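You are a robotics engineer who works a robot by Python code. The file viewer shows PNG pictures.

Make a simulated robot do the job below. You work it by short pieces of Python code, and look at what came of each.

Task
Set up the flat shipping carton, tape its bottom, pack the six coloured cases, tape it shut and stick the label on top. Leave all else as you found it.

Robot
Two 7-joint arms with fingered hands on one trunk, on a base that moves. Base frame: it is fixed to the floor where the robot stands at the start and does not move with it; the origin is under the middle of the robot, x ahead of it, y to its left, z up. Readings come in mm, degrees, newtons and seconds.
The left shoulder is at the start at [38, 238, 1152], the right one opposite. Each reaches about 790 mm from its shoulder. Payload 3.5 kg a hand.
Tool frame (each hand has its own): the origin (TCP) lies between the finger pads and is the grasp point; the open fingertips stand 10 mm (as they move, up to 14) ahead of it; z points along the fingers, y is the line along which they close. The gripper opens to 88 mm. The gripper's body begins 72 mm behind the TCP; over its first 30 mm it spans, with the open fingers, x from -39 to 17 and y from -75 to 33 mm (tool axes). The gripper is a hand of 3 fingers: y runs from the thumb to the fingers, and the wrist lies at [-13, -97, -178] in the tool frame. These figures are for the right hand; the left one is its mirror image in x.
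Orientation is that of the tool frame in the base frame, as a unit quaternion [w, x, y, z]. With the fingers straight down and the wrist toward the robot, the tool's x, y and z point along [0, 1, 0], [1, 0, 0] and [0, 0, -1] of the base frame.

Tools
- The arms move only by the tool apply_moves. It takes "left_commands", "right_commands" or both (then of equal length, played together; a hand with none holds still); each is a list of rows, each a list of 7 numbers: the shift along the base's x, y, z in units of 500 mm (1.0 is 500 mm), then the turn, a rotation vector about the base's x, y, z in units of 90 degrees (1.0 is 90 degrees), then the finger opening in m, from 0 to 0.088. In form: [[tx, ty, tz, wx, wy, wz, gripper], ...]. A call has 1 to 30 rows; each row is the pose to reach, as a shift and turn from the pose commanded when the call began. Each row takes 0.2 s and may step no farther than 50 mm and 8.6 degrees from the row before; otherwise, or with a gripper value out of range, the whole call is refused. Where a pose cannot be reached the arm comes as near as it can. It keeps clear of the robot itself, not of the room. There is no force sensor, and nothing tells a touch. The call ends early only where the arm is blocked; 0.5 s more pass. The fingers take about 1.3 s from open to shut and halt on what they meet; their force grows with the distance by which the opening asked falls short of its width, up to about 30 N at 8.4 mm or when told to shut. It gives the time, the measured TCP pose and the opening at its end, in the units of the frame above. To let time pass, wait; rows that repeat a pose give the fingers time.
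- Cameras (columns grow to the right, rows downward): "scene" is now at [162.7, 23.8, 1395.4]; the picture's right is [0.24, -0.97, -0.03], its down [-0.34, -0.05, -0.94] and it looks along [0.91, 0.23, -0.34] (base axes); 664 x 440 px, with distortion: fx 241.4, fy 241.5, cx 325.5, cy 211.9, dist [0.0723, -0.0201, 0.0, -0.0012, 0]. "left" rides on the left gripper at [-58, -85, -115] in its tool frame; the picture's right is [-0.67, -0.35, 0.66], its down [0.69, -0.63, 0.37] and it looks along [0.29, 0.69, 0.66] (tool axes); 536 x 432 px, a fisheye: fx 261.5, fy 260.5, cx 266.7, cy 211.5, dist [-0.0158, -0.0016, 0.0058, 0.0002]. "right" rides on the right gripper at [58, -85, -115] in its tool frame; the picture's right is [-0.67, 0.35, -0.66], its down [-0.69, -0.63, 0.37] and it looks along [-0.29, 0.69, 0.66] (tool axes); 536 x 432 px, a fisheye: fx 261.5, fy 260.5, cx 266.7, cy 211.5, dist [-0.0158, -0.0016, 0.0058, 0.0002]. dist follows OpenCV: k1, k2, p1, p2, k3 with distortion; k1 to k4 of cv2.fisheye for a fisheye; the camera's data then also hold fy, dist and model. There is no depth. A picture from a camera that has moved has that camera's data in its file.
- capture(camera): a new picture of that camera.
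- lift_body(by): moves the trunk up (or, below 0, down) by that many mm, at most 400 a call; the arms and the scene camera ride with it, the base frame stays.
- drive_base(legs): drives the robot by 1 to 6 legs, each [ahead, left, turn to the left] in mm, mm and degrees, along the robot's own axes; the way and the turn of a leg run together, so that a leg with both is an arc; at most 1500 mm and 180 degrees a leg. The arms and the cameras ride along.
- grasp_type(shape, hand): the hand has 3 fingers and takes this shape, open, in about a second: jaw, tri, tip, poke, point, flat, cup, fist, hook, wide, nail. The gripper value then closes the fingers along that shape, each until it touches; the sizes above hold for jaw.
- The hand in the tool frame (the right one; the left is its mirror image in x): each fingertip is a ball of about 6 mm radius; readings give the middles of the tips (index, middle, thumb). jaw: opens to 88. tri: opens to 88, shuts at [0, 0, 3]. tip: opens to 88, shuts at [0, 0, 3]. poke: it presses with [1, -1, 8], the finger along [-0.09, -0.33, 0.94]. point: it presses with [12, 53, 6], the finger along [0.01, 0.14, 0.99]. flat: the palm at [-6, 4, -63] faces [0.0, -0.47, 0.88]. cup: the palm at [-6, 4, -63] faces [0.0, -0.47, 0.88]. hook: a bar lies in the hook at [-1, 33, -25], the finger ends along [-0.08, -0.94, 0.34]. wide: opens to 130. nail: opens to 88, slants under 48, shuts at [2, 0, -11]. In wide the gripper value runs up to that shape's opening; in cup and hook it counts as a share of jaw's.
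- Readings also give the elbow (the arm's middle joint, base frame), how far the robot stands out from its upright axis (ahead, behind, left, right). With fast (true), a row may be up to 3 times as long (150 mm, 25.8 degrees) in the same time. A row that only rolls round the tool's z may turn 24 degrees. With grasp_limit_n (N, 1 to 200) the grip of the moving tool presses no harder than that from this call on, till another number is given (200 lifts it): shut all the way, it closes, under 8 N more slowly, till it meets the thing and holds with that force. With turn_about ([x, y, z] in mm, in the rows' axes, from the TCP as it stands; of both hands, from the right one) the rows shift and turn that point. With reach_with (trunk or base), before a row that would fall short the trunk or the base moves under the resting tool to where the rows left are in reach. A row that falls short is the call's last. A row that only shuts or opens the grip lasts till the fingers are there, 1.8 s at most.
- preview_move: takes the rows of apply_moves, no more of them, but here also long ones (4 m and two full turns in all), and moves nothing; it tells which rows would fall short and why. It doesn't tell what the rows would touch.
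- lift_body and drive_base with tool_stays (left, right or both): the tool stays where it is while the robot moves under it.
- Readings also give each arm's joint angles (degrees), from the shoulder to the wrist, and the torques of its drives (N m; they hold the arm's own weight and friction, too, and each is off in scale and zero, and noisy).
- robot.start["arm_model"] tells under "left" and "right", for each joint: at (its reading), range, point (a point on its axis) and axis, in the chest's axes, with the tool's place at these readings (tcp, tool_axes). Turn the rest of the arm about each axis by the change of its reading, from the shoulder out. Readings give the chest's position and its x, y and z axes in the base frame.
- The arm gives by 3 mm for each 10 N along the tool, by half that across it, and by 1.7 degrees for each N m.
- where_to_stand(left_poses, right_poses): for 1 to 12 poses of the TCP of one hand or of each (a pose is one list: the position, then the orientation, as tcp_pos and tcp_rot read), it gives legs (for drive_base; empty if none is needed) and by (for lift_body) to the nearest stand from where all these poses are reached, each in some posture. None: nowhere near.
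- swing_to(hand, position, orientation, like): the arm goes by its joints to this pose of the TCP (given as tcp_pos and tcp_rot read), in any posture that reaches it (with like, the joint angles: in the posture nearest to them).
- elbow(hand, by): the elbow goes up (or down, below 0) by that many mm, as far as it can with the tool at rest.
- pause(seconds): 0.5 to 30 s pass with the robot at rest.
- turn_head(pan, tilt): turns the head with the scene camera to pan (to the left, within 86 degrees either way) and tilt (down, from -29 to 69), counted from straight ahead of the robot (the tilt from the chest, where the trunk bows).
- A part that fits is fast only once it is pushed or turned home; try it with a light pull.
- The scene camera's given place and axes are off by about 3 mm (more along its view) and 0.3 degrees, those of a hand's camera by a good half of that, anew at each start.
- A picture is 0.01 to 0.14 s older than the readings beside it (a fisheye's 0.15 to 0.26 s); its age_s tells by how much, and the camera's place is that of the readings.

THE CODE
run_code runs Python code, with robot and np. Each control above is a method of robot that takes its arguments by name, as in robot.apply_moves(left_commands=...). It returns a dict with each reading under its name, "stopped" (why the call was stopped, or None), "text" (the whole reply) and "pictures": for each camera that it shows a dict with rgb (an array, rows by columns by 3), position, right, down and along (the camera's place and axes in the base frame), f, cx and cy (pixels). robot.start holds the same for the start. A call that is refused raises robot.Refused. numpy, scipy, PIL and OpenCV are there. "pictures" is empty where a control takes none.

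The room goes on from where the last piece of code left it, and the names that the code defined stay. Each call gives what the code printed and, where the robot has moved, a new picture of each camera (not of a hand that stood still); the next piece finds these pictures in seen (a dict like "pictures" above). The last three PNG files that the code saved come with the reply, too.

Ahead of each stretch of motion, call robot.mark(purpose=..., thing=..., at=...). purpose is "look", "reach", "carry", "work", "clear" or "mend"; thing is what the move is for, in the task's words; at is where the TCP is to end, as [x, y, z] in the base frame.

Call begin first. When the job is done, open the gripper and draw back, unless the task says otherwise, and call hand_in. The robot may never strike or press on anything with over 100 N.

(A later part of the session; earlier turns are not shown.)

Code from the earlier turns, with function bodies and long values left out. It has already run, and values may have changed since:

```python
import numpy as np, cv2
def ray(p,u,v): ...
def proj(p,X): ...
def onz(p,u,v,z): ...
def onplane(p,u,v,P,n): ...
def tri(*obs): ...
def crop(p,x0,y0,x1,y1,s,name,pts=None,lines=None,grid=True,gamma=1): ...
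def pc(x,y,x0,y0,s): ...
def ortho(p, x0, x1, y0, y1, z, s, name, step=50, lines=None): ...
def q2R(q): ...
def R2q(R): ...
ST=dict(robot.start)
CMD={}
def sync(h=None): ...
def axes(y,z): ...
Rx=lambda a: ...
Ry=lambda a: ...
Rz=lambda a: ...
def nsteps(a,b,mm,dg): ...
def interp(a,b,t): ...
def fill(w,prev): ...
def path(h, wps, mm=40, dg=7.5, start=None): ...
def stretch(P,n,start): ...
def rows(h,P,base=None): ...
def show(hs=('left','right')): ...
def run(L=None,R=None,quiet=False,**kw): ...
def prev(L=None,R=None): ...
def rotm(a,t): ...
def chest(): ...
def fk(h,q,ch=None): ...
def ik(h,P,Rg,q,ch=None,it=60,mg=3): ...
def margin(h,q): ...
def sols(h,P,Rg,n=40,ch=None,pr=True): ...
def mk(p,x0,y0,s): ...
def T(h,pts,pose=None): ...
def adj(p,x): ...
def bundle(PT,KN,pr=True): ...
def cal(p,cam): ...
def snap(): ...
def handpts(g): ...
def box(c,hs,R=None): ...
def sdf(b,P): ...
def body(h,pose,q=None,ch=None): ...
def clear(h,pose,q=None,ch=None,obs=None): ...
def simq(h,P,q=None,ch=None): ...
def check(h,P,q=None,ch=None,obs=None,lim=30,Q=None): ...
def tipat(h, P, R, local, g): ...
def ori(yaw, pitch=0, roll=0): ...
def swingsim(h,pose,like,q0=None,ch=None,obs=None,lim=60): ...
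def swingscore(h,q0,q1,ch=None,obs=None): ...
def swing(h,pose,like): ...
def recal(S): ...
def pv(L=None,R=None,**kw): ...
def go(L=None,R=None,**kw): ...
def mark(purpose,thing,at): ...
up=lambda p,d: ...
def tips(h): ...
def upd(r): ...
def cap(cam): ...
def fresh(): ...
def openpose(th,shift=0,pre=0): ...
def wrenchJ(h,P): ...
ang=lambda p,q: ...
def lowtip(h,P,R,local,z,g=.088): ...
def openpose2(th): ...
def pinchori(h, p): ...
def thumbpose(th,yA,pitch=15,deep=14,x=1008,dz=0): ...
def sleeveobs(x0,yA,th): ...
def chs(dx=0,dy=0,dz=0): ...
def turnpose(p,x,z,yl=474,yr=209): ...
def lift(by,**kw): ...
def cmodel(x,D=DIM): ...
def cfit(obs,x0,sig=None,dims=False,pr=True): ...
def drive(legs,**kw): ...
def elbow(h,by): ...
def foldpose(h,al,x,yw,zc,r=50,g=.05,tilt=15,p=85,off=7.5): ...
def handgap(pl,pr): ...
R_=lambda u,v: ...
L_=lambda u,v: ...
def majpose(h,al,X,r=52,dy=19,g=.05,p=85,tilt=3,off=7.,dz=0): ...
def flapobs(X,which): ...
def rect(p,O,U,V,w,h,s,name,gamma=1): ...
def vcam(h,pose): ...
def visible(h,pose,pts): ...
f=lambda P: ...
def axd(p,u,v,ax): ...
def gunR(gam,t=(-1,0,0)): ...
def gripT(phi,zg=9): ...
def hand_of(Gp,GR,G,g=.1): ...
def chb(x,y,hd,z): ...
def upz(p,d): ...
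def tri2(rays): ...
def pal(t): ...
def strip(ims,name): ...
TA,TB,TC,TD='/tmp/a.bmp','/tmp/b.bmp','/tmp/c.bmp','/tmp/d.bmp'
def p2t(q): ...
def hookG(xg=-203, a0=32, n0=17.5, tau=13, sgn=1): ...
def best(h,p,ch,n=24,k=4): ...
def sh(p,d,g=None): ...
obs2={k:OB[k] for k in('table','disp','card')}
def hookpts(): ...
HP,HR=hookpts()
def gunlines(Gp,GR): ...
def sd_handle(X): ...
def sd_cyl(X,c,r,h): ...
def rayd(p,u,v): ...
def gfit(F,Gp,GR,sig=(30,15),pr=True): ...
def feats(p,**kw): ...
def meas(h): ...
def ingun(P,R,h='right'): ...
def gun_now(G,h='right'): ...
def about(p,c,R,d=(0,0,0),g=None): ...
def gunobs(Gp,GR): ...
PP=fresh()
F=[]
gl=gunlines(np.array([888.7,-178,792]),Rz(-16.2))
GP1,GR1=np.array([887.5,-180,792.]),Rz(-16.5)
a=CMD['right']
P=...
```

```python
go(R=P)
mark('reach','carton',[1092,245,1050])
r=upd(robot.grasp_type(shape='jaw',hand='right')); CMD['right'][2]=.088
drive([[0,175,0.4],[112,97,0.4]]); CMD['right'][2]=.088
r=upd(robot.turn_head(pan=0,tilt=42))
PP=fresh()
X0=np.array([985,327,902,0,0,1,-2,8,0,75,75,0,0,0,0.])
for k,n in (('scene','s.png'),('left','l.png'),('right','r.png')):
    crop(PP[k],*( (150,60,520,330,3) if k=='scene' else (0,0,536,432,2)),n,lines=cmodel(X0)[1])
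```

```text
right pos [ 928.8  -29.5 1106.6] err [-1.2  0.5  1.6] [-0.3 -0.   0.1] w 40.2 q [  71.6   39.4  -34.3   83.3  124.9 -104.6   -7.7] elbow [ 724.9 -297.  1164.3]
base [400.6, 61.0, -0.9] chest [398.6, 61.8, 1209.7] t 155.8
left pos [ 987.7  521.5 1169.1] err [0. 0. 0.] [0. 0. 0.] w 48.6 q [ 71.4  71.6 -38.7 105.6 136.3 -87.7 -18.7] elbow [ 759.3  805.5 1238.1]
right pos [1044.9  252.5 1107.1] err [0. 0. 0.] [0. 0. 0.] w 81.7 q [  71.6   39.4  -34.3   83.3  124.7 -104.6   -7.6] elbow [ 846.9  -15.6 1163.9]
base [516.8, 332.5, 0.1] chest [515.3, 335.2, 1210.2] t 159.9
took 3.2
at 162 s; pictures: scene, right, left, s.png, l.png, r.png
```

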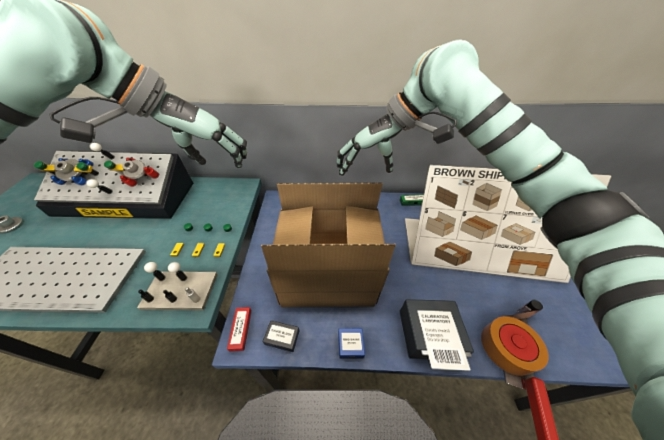

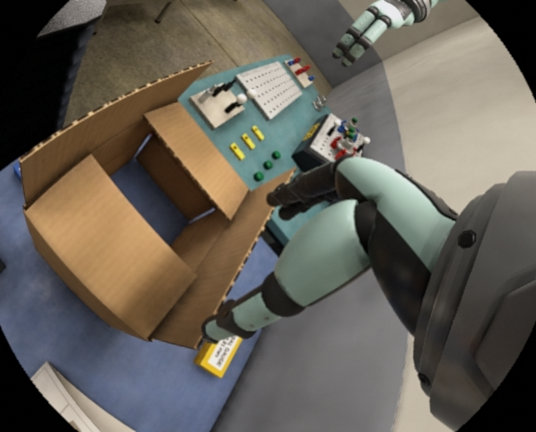

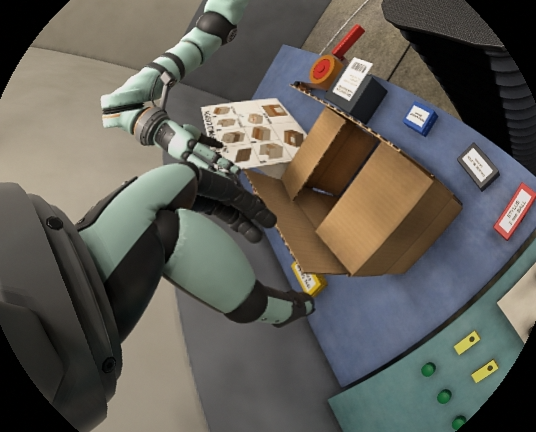

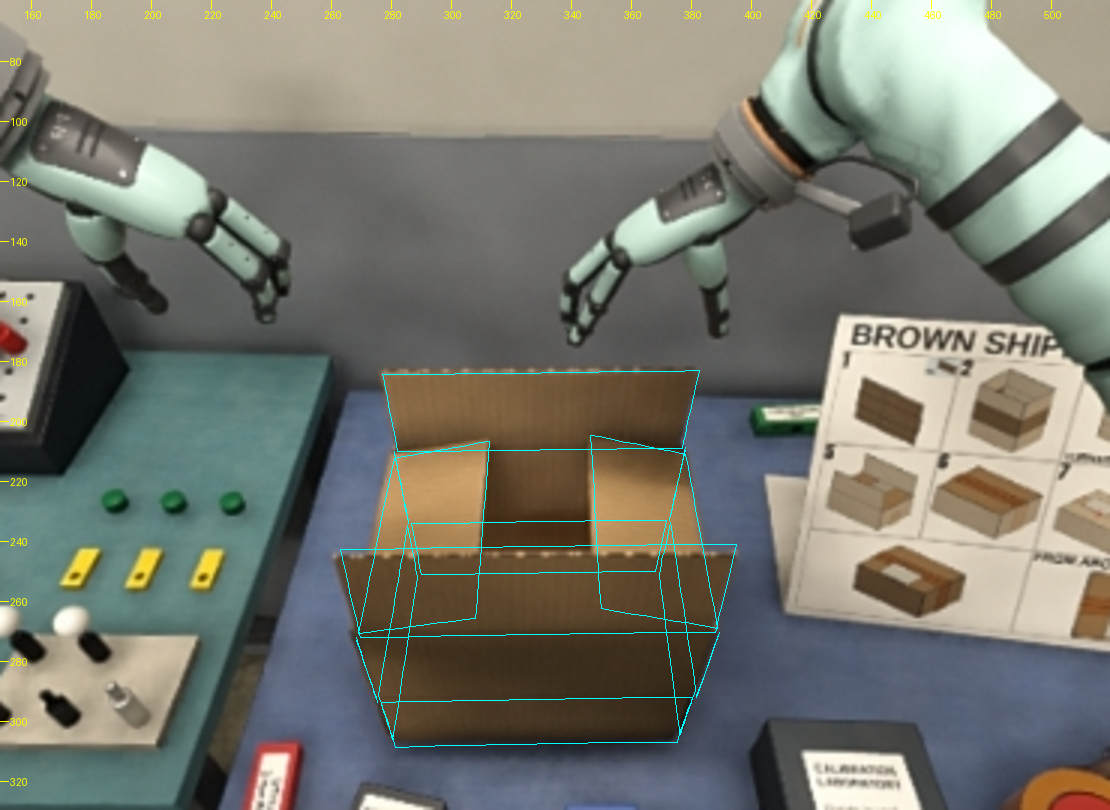

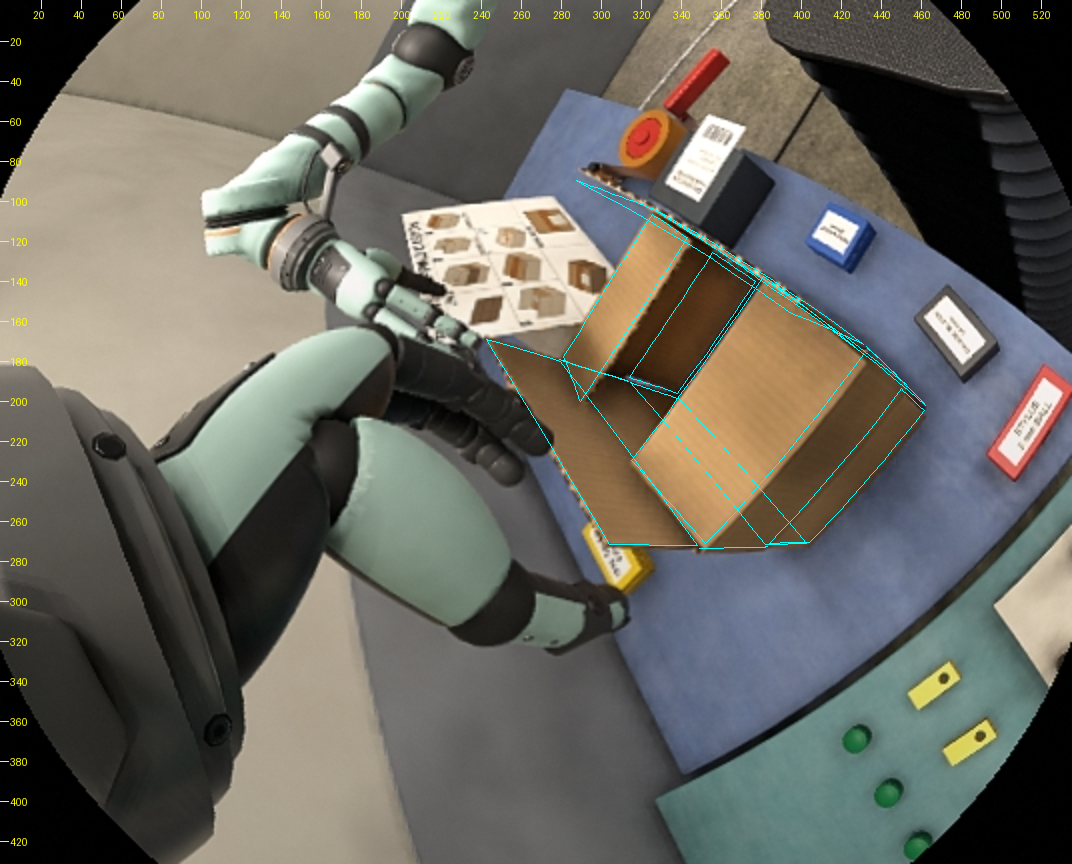

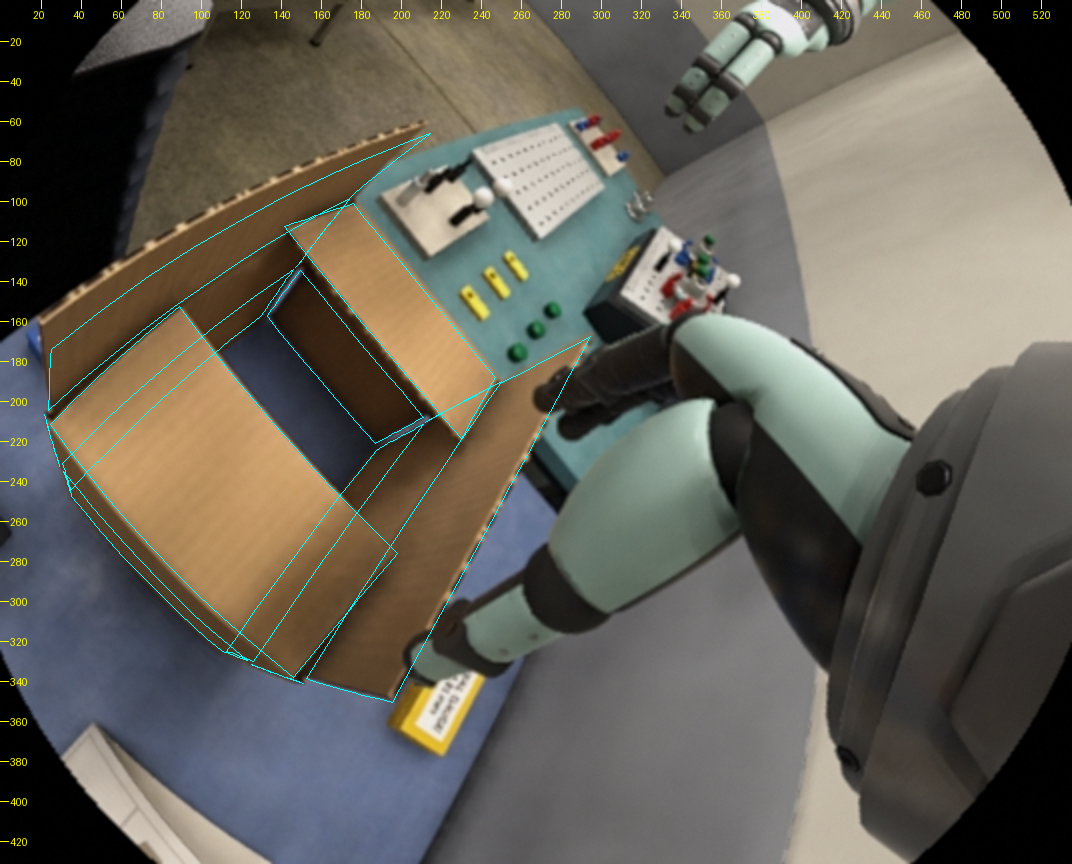

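```python
s_,l_,r_=PP['scene'],PP['left'],PP['right']
def O(p,**kw): return [(k,(p,*v)) for k,v in kw.items()]
ob_=O(s_,Nul=(261,244.5),Nur=(395,244),Ful=(277,183.5),Fur=(382.5,183),Ndl=(281,308),Ndr=(375,307))+O(l_,Nur=(290,84),Ful=(303,271),Fur=(243,169),Luf=(315,231),Ldf=(405,271),Ldn=(461,204))+O(r_,Nul=(212,61),Nur=(19,160),Ful=(294,169),Fur=(195,347),Run=(91,155),Ruf=(196,276),Luf=(230,219),Lun=(143,113))
X=cfit(ob_,X0,sig=[50,50,2,1,1,10,8,8,8,8,8,2,2,2,2])
```

```text
pos [985.3 327.9 903.2] rot [-0.1  0.3  0.4] skew -1.9 flaps [ 2.2  1.3 75.9 80.3  0.3  0.   0.5  0. ]
res {'Nuls': 0.6, 'Nurs': 0.2, 'Fuls': 0.5, 'Furs': 0.2, 'Ndls': 0.2, 'Ndrs': 0.4, 'Nurl': 1.0, 'Full': 1.0, 'Furl': 0.5, 'Lufl': 0.3, 'Ldfl': 1.1, 'Ldnl': 1.4, 'Nulr': 1.4, 'Nurr': 1.4, 'Fulr': 1.7, 'Furr': 1.7, 'Runr': 1.4, 'Rufr': 0.2, 'Lufr': 1.2, 'Lunr': 0.2}
at 162 s; pictures: none, as the robot has not moved
```

```python
cx,cy,zc=985.3,327.9,954.
def tipL(R,local,Pw,g): return [np.array(Pw,float)-R.apply(local),R,g]   # local in this hand's own tool frame
RL=ori(-30,28.1-10); gL=.062
midL=p2t([7.5,94.5,7.5])[0]
def nearpose(al,r,y,dz=0,loc=None):
    t=np.radians(al); return tipL(RL,midL if loc is None else loc,[cx-91.75+r*np.sin(t)-7.5*np.cos(t),y,zc+r*np.cos(t)+7.5*np.sin(t)+dz],gL)
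mark('reach','carton flaps',[1027,327,960])
r=upd(robot.grasp_type(shape='wide',hand='right')); CMD['right'][2]=.13
r=upd(robot.grasp_type(shape='cup',hand='left')); CMD['left'][2]=.088
RR=pinchori('right',90)
PR=path('right',[[np.array([1028,322,1050.]),RR,.114],[np.array([1028,327,985.]),RR,.114]],mm=30)
pre=sh(nearpose(0,72,335),[-22,0,0])
PL=path('left',[sh(interp(CMD['left'],pre,.55),[-45,25,35],.075),pre],mm=40)
fo=flapobs(X,['Nu','Fu']); check('right',PR,obs=fo,lim=60); 
Q,E=simq('left',PL); print(E.max(),Q[-1].round()); print(pre[0]); print(pv(PL,PR))
for p in PL: print(p[0].round(),T('left',p2t([[-7.5,94.5,7.5],[45,42,16]]),p).round().tolist())
```

```text
right n 7 ik err 0.002 @ 3 margin 42 qend [ 63.  26. -40.  78. 109. -94. -12.]
  clear: {'Fu': (18, 'palm', 6)}
0.48354041113140483 [-24. -20. -44. 141.   6. -89.   5.]
[794.5 366.5 988.7]
left hand would fall short: row 5, 6, 7, 8, 9 (row 5: joint 4 at its end (1 is at the shoulder); short by 35.0 mm and 7.0 degrees; the last pose is in reach with the trunk moved by 100.0 mm; with reach_with the robot looks for a place from which the rows are in reach)
left fingertips at the last pose, as now bent (base frame): [[849.0, 318.0, 1035.0], [867.0, 334.0, 1030.0], [788.0, 315.0, 1025.0]]
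right fingertips at the last pose, as now bent (base frame): [[1023.0, 396.0, 997.0], [1037.0, 397.0, 995.0], [1028.0, 255.0, 997.0]]
[ 957.  509. 1156.] [[970.0, 427.0, 1174.0], [910.0, 472.0, 1174.0]]
[ 927.  497. 1143.] [[949.0, 418.0, 1165.0], [884.0, 456.0, 1164.0]]
[ 897.  485. 1131.] [[927.0, 410.0, 1155.0], [859.0, 440.0, 1153.0]]
[ 867.  473. 1118.] [[905.0, 403.0, 1145.0], [834.0, 425.0, 1143.0]]
[ 836.  461. 1105.] [[883.0, 397.0, 1135.0], [809.0, 411.0, 1133.0]]
[ 826.  438. 1076.] [[879.0, 380.0, 1109.0], [805.0, 386.0, 1106.0]]
[ 815.  414. 1047.] [[875.0, 364.0, 1081.0], [800.0, 362.0, 1080.0]]
[ 805.  390. 1018.] [[870.0, 349.0, 1054.0], [796.0, 339.0, 1053.0]]
[794. 367. 989.] [[864.0, 335.0, 1026.0], [792.0, 316.0, 1027.0]]
at 163 s; pictures: scene, right, left
```

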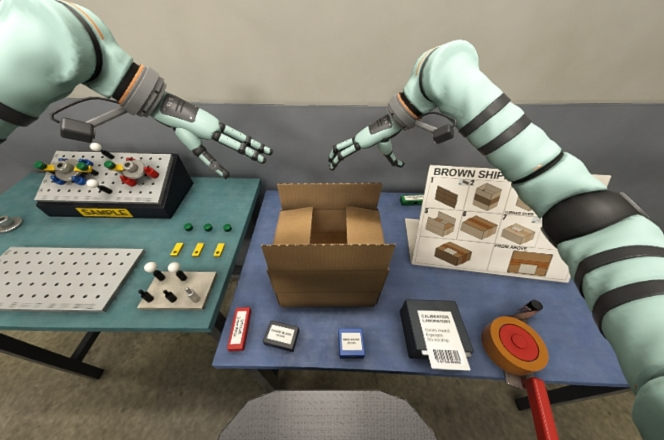

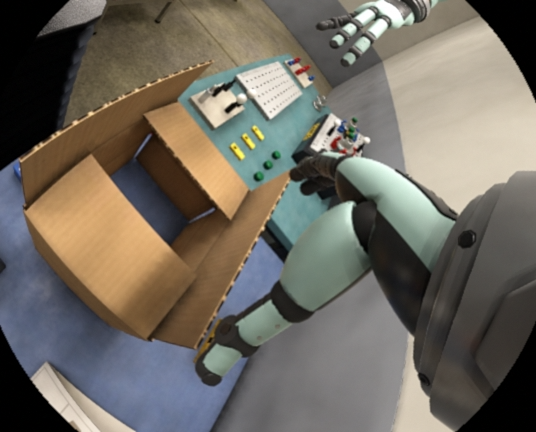

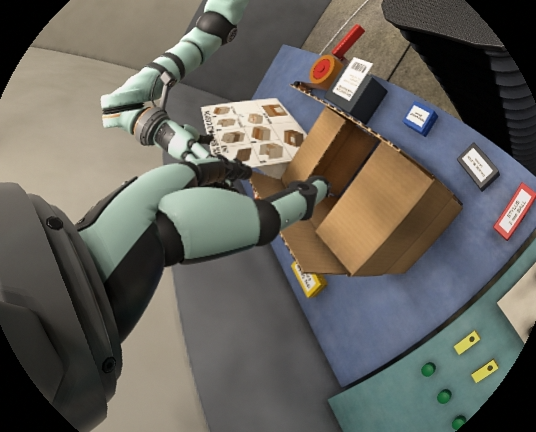

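```python
def nearpose(al,r,y,dz=0,loc=None,yaw=None,pit=None):
    t=np.radians(al); f=min(al/85,1); R=ori(-48+8*f if yaw is None else yaw,28.1-(48-38*f if pit is None else pit))
    return tipL(R,midL if loc is None else loc,[cx-91.75+r*np.sin(t)-7.5*np.cos(t),y,zc+r*np.cos(t)+7.5*np.sin(t)+dz],gL)
pre=sh(nearpose(0,74,325),[-18,0,0])
PL=path('left',[sh(interp(CMD['left'],pre,.55),[-40,15,20],.075),pre],mm=40)
FL=[nearpose(a,74-8*min(a/45,1),325) for a in np.arange(0,91,7.5)]
Q,E=simq('left',PL+FL); print(E.max(),Q[[len(PL)-1,len(PL)+6,-1]].round()); print(pv(PL+FL))
cupP=p2t([[-7.5,94.5,7.5],[14.5,85.5,8.5],[45,42,16],[25,-20,12]])
for p in PL+FL[::3]: print(p[0].round(),T('left',cupP,p).round().tolist(),T('left',np.array([[-13,-97,-178.],[58,-85,-115]]),p).round().tolist())
```

```text
0.001946504604963585 [[ 92.  50. -74. 136. 108. -91.  87.]
 [ 71.  54. -71. 137.  70. -81.  83.]
 [ 49.  51. -72. 133.  27. -67.  82.]]
every row is in reach
left fingertips at the last pose, as now bent (base frame): [[942.0, 311.0, 971.0], [963.0, 323.0, 966.0], [881.0, 319.0, 960.0]]
[ 953.  506. 1157.] [[966.0, 423.0, 1168.0], [943.0, 429.0, 1166.0], [906.0, 467.0, 1174.0], [913.0, 520.0, 1212.0]] [[917.0, 594.0, 1337.0], [863.0, 580.0, 1259.0]]
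[ 918.  491. 1145.] [[940.0, 409.0, 1152.0], [917.0, 413.0, 1152.0], [877.0, 446.0, 1163.0], [880.0, 498.0, 1203.0]] [[883.0, 569.0, 1329.0], [827.0, 551.0, 1254.0]]
[ 883.  475. 1133.] [[914.0, 396.0, 1136.0], [890.0, 397.0, 1137.0], [848.0, 426.0, 1152.0], [848.0, 477.0, 1193.0]] [[850.0, 544.0, 1321.0], [792.0, 522.0, 1249.0]]
[ 848.  460. 1121.] [[888.0, 384.0, 1120.0], [864.0, 383.0, 1122.0], [819.0, 407.0, 1140.0], [816.0, 456.0, 1183.0]] [[819.0, 519.0, 1313.0], [759.0, 493.0, 1243.0]]
[ 838.  440. 1102.] [[884.0, 368.0, 1097.0], [860.0, 365.0, 1101.0], [815.0, 384.0, 1121.0], [809.0, 432.0, 1165.0]] [[812.0, 492.0, 1297.0], [752.0, 463.0, 1228.0]]
[ 828.  421. 1083.] [[879.0, 353.0, 1074.0], [856.0, 348.0, 1079.0], [810.0, 363.0, 1101.0], [803.0, 409.0, 1147.0]] [[806.0, 465.0, 1280.0], [746.0, 432.0, 1213.0]]
[ 817.  401. 1064.] [[874.0, 339.0, 1051.0], [852.0, 331.0, 1056.0], [806.0, 341.0, 1081.0], [796.0, 386.0, 1129.0]] [[801.0, 439.0, 1263.0], [741.0, 403.0, 1198.0]]
[ 807.  382. 1045.] [[868.0, 325.0, 1028.0], [847.0, 315.0, 1034.0], [801.0, 321.0, 1061.0], [790.0, 363.0, 1110.0]] [[796.0, 413.0, 1246.0], [737.0, 373.0, 1182.0]]
[ 825.  382. 1045.] [[886.0, 325.0, 1028.0], [865.0, 315.0, 1034.0], [819.0, 321.0, 1061.0], [808.0, 363.0, 1110.0]] [[814.0, 413.0, 1246.0], [755.0, 373.0, 1182.0]]
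[ 849.  381. 1024.] [[913.0, 325.0, 1022.0], [892.0, 315.0, 1026.0], [843.0, 322.0, 1047.0], [825.0, 369.0, 1088.0]] [[813.0, 436.0, 1216.0], [763.0, 386.0, 1152.0]]
[869. 378. 994.] [[935.0, 325.0, 1006.0], [914.0, 315.0, 1009.0], [862.0, 322.0, 1023.0], [838.0, 373.0, 1056.0]] [[808.0, 454.0, 1171.0], [767.0, 395.0, 1108.0]]
[887. 373. 960.] [[952.0, 325.0, 986.0], [930.0, 314.0, 988.0], [877.0, 321.0, 994.0], [848.0, 374.0, 1017.0]] [[800.0, 467.0, 1117.0], [770.0, 399.0, 1058.0]]
[897. 368. 924.] [[960.0, 325.0, 962.0], [938.0, 314.0, 962.0], [885.0, 319.0, 962.0], [852.0, 373.0, 977.0]] [[792.0, 473.0, 1063.0], [770.0, 399.0, 1007.0]]
at 163 s; pictures: scene
```

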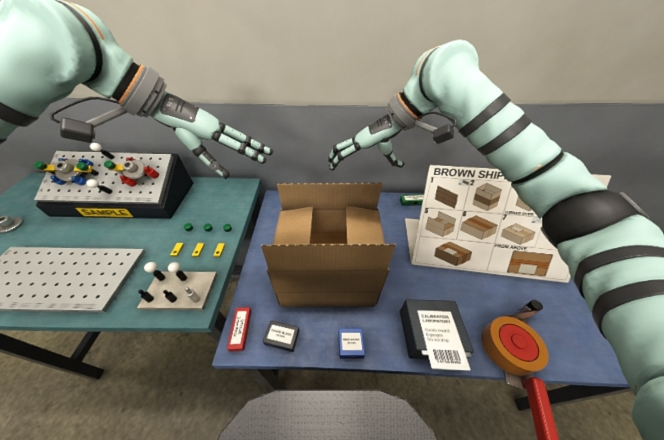

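```python
PR=path('right',[[np.array([1029,322,1050.]),RR,.114],[np.array([1029,327,990.]),RR,.114],[np.array([1029,327,938.]),RR,.114,18]],mm=30)
go(PL,PR); print(tips('left'),tips('right'),ST['left_fingertips'])
PP=fresh()
crop(PP['scene'],200,120,470,330,4,'s.png'); crop(PP['right'],0,0,536,432,2,'r.png',grid=False)
```

```text
left pos [ 806.8  381.  1045.5] err [-0.2 -0.6  0.1] [ 0.1 -0.1 -0. ] w 39.9 q [ 93.5  49.8 -74.  136.6 108.  -90.6  87.4] elbow [ 843.2  692.7 1270.4]
right pos [1028.4  325.6  938.5] err [-0.6 -1.4  0.5] [-0.1 -0.2 -0. ] w 112.4 q [ 59.4  24.3 -41.1  75.8 104.8 -89.3 -17.5] elbow [ 830.7   38.7 1075.5]
base [516.6, 332.4, 0.1] chest [513.7, 334.3, 1210.5] t 166.9
[[ 847.4  313.4 1034.3]
 [ 869.4  324.1 1028.3]
 [ 801.   319.7 1061. ]] [[1023.2  388.1  944.5]
 [1039.   388.4  943.4]
 [1030.6  265.3  944.3]] [[-15.0, 76.6, -15.9], [8.4, 85.0, -12.5], [-45.3, 33.9, -28.9]]
at 167 s; pictures: scene, right, left, s.png, r.png
```

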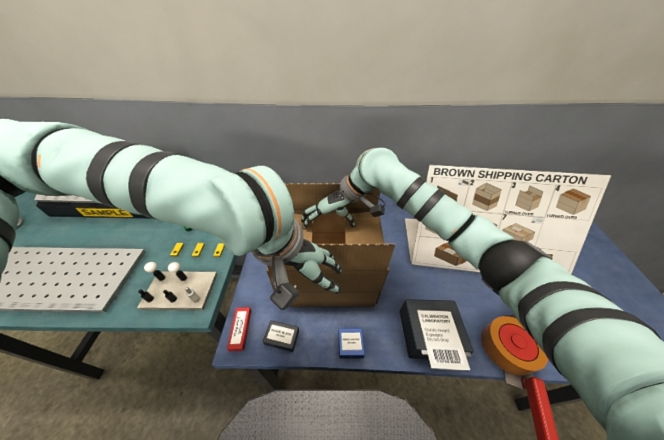

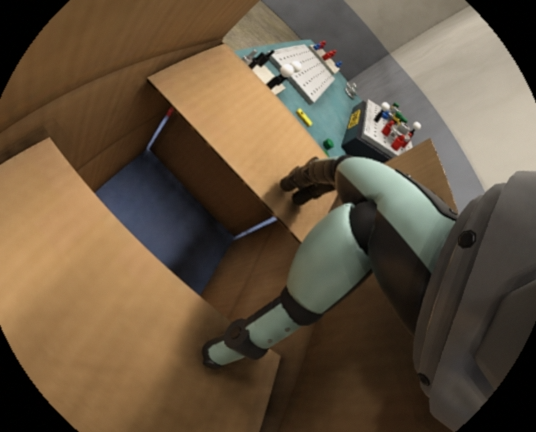

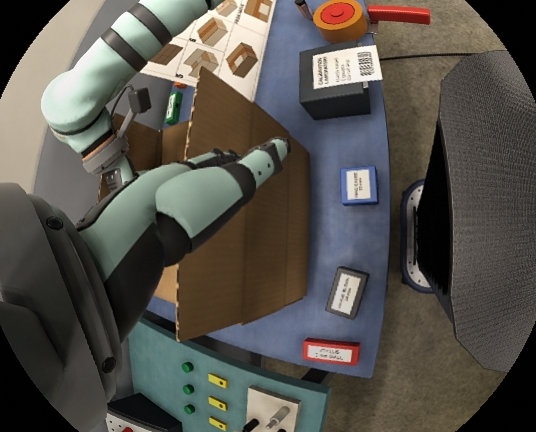

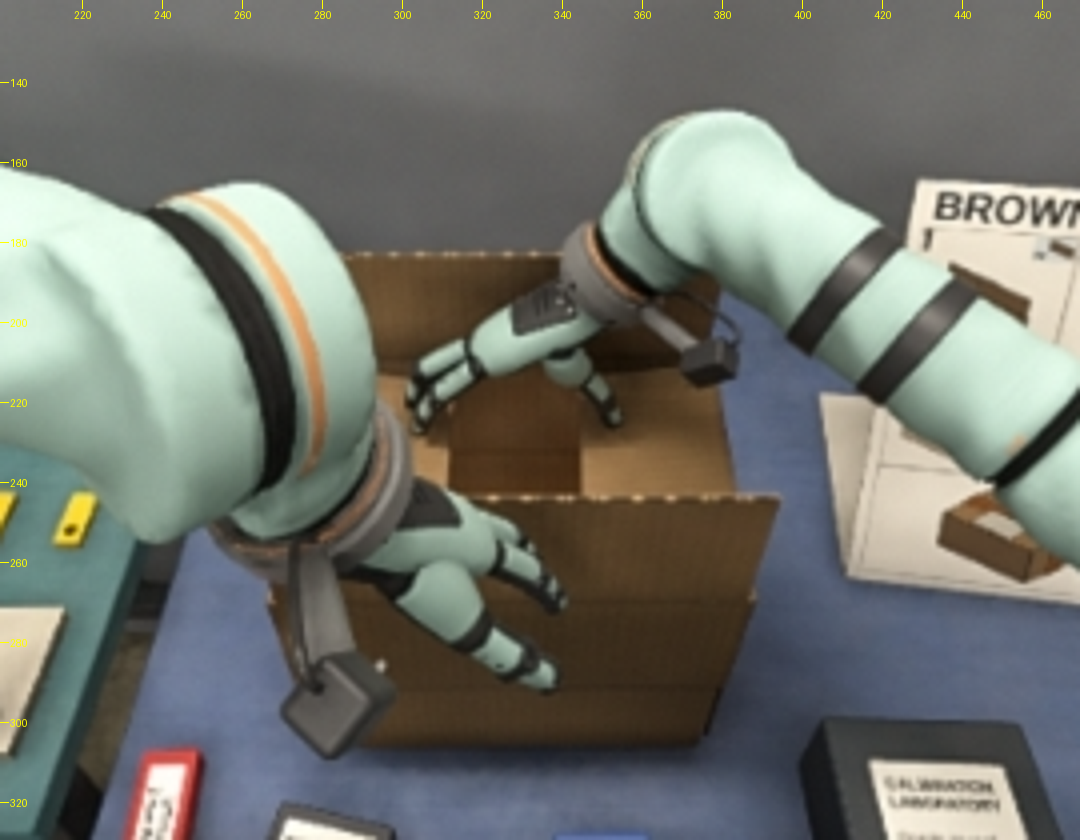

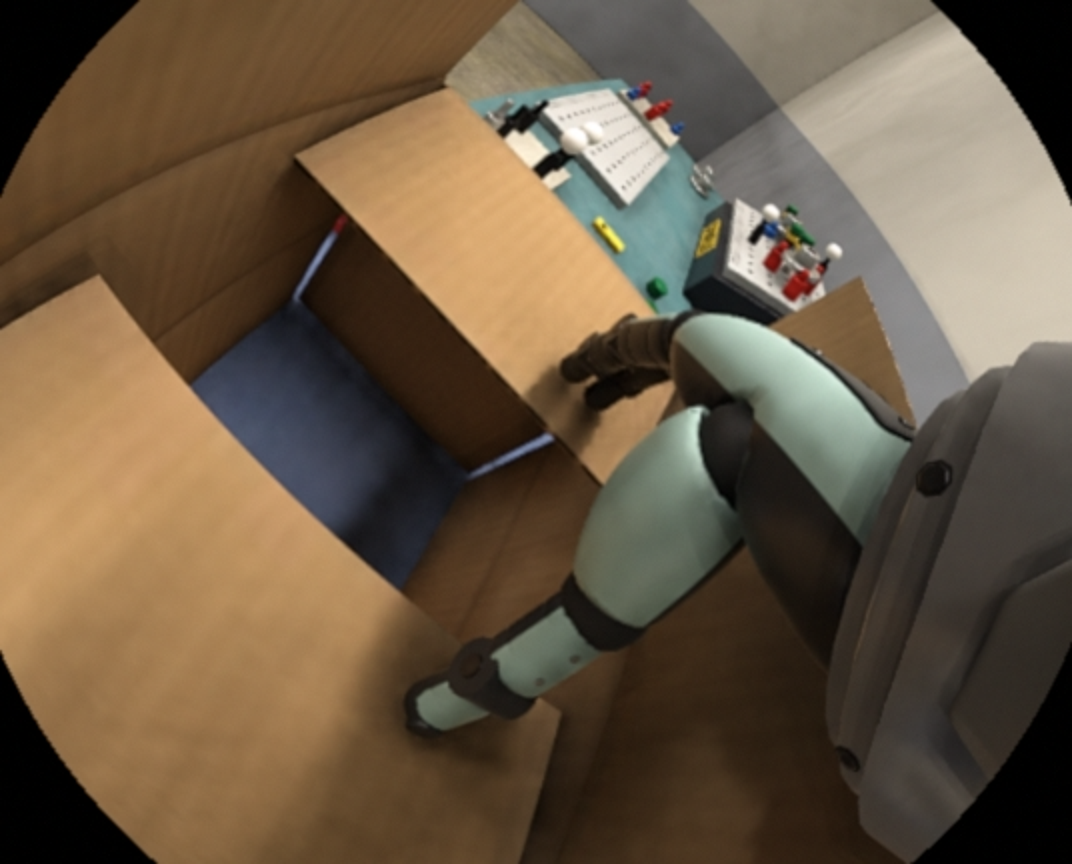

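```python
mark('work','near long flap',FL[-1][0])
go(L=FL[:8]); print(tips('left'),ST['left_fingertips'])
PP=fresh()
Xe=X.copy(); Xe[7]=52.5; Xe[9]=Xe[10]=103
crop(PP['scene'],200,120,470,330,4,'s.png',lines=cmodel(Xe)[1]); crop(PP['right'],0,0,536,432,2,'r.png',grid=False,lines=cmodel(Xe)[1]); crop(PP['left'],0,0,536,432,2,'l.png',grid=False,lines=cmodel(Xe)[1])
```

```text
left pos [876.2 375.9 983.1] err [ 0.6 -0.2  0. ] [-0.1  0.1 -0. ] w 41.5 q [ 67.6  53.5 -70.3 137.6  63.8 -79.9  83.2] elbow [ 808.8  743.  1160. ]
base [516.7, 332.4, 0.1] chest [513.8, 334.7, 1210.3] t 169.0
[[ 921.1  313.4 1003.8]
 [ 943.8  324.9 1000. ]
 [ 868.7  321.  1014.2]] [[-15.0, 76.6, -15.9], [8.9, 85.1, -11.7], [-45.3, 33.9, -28.9]]
at 169 s; pictures: scene, left, s.png, r.png, l.png
```

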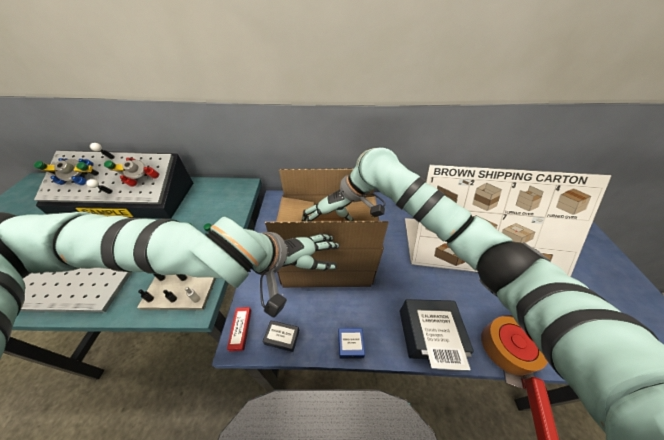

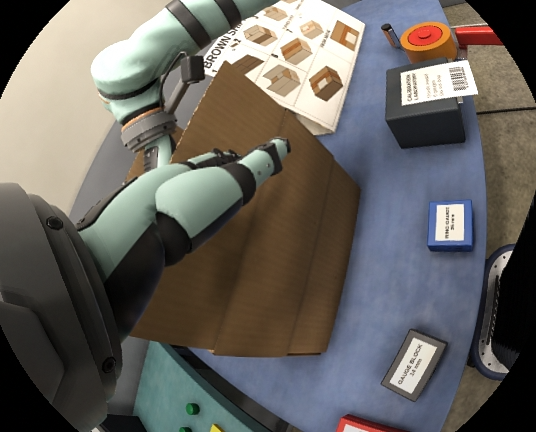

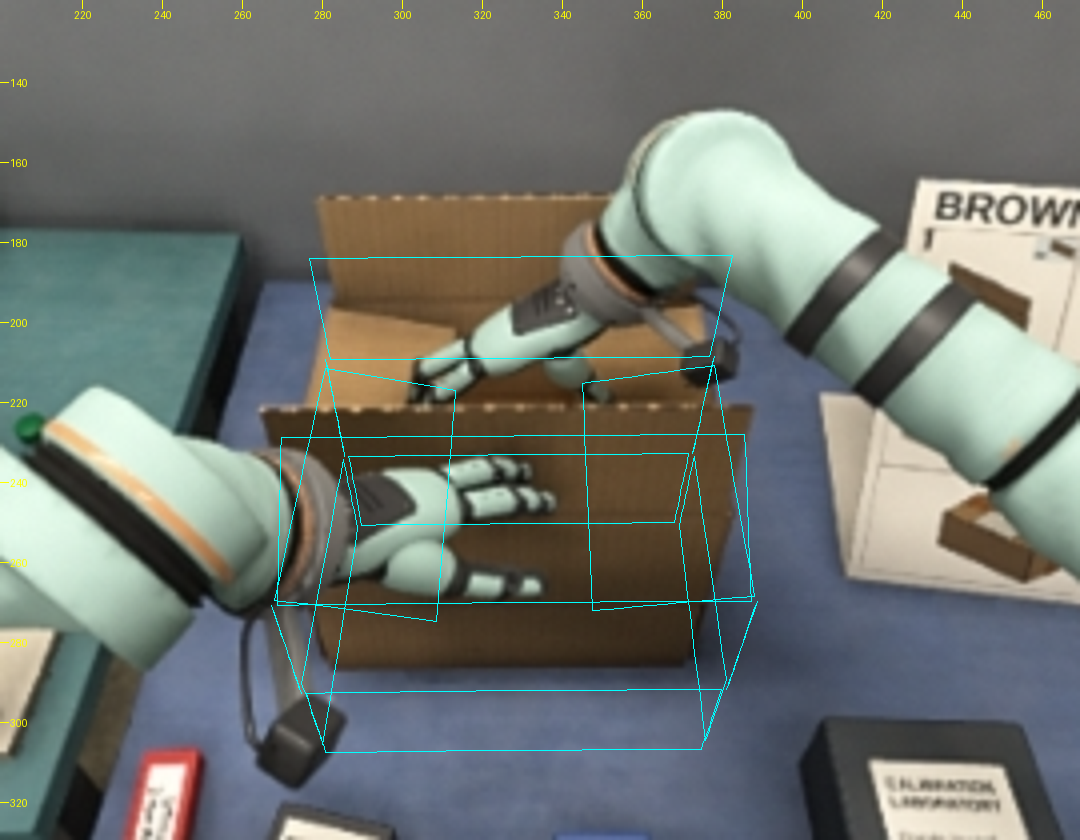

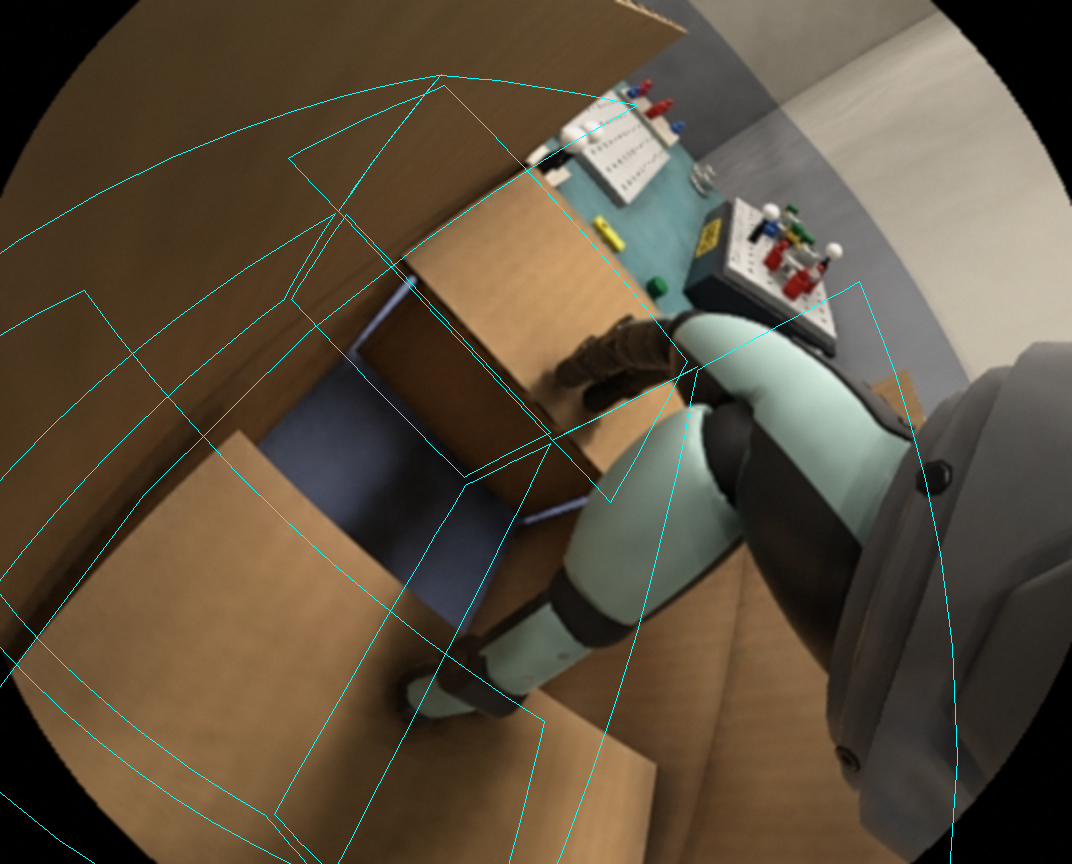

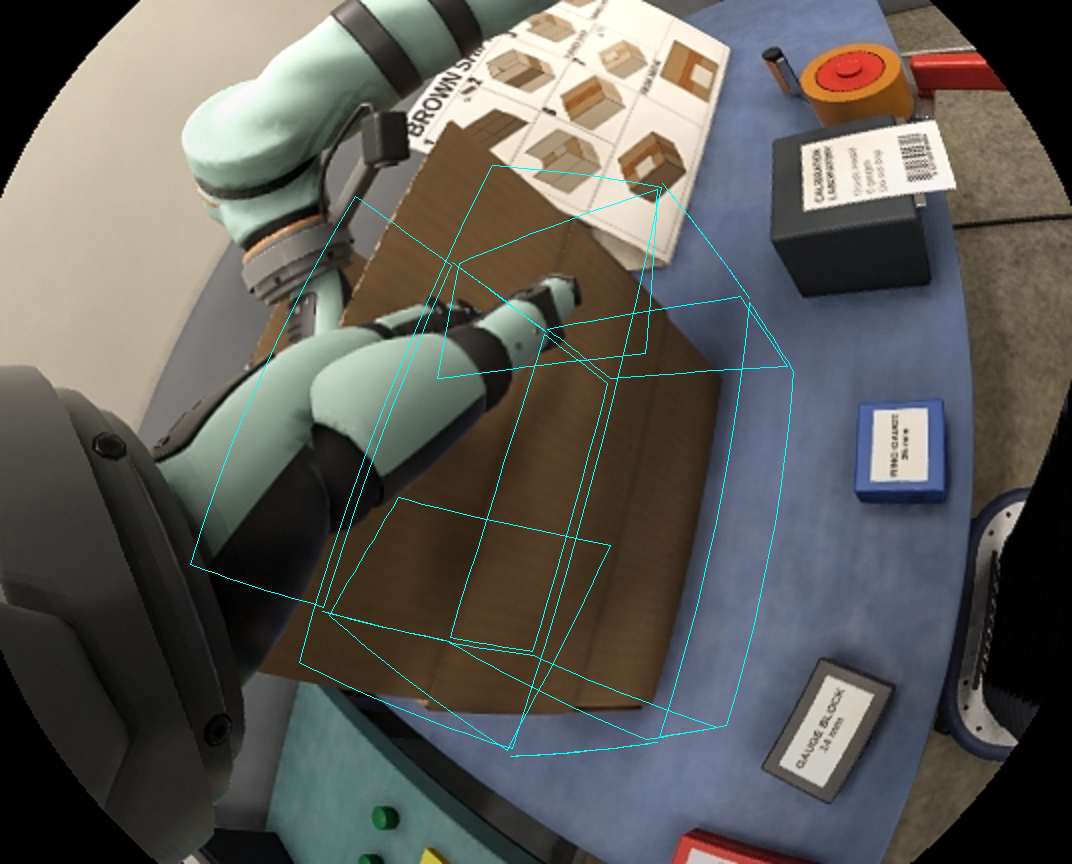

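```python
s_,l_,r_=PP['scene'],PP['left'],PP['right']
ob_=O(s_,Nul=(265,221.5),Nur=(387.5,221),Ful=(279,169),Ndl=(282.5,286),Ndr=(371,286))+O(l_,Nur=(224,62),Ndr=(360,189),Ndl=(327,352))+O(r_,Run=(120,216),Ruf=(328,382),Lun=(203,128),Nul=(343,15),Ful=(453,186))
X1=X.copy(); X1[0]+=55; X1[9]=X1[10]=100
X=cfit(ob_,X1,sig=[50,50,3,2,2,10,8,15,3,8,8,2,2,2,2])
print({k:v.round(1) for k,v in cmodel(X)[0].items() if k in('Nul','Nur','Nulc','Nurc','Fulc','Furc','Lun','Run')})
```

```text
pos [1043.   332.   903.7] rot [-0.1  0.4  0.5] skew -1.8 flaps [  1.6   1.7 100.4 101.    1.6   0.    0.5   0. ]
res {'Nuls': 0.6, 'Nurs': 0.4, 'Fuls': 0.7, 'Ndls': 0.8, 'Ndrs': 0.7, 'Nurl': 2.7, 'Ndrl': 1.9, 'Ndll': 2.6, 'Runr': 1.7, 'Rufr': 2.1, 'Lunr': 0.1, 'Nulr': 1.6, 'Fulr': 1.3}
{'Nurc': array([953. , 207.6, 956.1]), 'Nur': array([ 956.1,  207.9, 1045.1]), 'Nulc': array([950.8, 460.6, 955.5]), 'Nul': array([ 953.8,  460.9, 1044.4]), 'Furc': array([1135.9,  203.6,  954.9]), 'Fulc': array([1133.7,  456.6,  954.2]), 'Lun': array([953.7, 376.4, 936.7]), 'Run': array([959.8, 291.3, 936. ])}
at 169 s; pictures: none, as the robot has not moved
```

```python
cx,cy,zc=1043.,332.,955.; xc=cx-91.3
def cuploc(g,h='left'):
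    v=np.array([np.interp(g,[0,.044,.062,.088],c) for c in ([8.3,7.3,8.4,8],[39.1,77.9,85,92.3],[7.6,-5.9,-12.5,-18.9])]); return v*([1,1,1] if h=='left' else [-1,1,1])
def cupat(Pw,pit,g,yaw=-40,h='left'): return tipL(ori(yaw,28.1-pit),cuploc(g,h),Pw,g)
y=330
A=path('left',[cupat([xc-22,y,1035],12,.088,-42),cupat([xc-4,y,1064],-3,.088),cupat([xc+30,y,1057],-8,.088)],mm=30)
PR=path('right',[[np.array([1032,329,978.]),RR,.114],[np.array([1086,331,978.]),RR,.114],[np.array([1086,331,938.]),RR,.114,18]],mm=30)
B=path('left',[cupat([xc+39,y,1048],-8,.088),cupat([xc+50,y,1044],-8,.088),cupat([xc+62,y,1038],-8,.088),cupat([xc+74,y,1025],-7,.088)],mm=9,start=A[-1])
print(pv(A,PR)); print(pv(A+B))
mark('mend','near long flap',B[-1][0])
go(A,PR); print(tips('left'))
mark('work','near long flap',B[-1][0])
go(L=B); print(tips('left'),ST['left_fingertips'])
PP=fresh()
Xe=X.copy(); Xe[7]=44
crop(PP['scene'],200,120,470,330,4,'s.png',lines=cmodel(Xe)[1]); crop(PP['right'],0,0,536,432,2,'r.png',grid=False,lines=cmodel(Xe)[1]); crop(PP['left'],0,0,536,432,2,'l.png',grid=False,lines=cmodel(Xe)[1])
```

```text
every row is in reach
left fingertips at the last pose, as now bent (base frame): [[959.0, 320.0, 1045.0], [982.0, 331.0, 1047.0], [907.0, 323.0, 1031.0]]
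right fingertips at the last pose, as now bent (base frame): [[1081.0, 391.0, 942.0], [1096.0, 392.0, 941.0], [1086.0, 269.0, 942.0]]
every row is in reach
left fingertips at the last pose, as now bent (base frame): [[1002.0, 320.0, 1013.0], [1026.0, 332.0, 1015.0], [951.0, 324.0, 1000.0]]
left pos [928.3 367.5 987.2] err [ 0.3  2.8 -0.1] [ 0.4  0.1 -0.3] w 60.2 q [ 13.1  24.2 -29.4 133.6  34.  -61.7  28. ] elbow [628.2 681.5 935. ]
right pos [1087.1  329.8  936.4] err [ 1.1 -1.2 -1.6] [-0.1 -0.2 -0. ] w 115.5 q [ 67.5  16.7 -37.5  51.7 106.3 -90.5 -30.9] elbow [ 847.7   92.5 1104.5]
base [516.6, 332.4, 0.1] chest [513.5, 334.5, 1210.8] t 171.4
[[ 958.7  320.4 1055.9]
 [ 981.   332.3 1058. ]
 [ 906.9  326.  1030.3]]
left pos [971.4 365.1 963.1] err [ 0.4 -0.3  6.6] [-0.6 -0.5 -0. ] w 56.2 q [ 17.3  24.7 -29.6 122.3  34.5 -52.   23.6] elbow [647.6 680.  940.8]
base [516.7, 332.4, 0.1] chest [511.4, 333.7, 1211.2] t 173.5
[[1002.3  319.4 1033.4]
 [1025.4  330.8 1036.9]
 [ 950.4  323.8 1006.5]] [[-15.3, 84.2, -25.8], [8.3, 94.7, -22.6], [-45.3, 33.9, -28.9]]
at 174 s; pictures: scene, right, left, s.png, r.png, l.png
```

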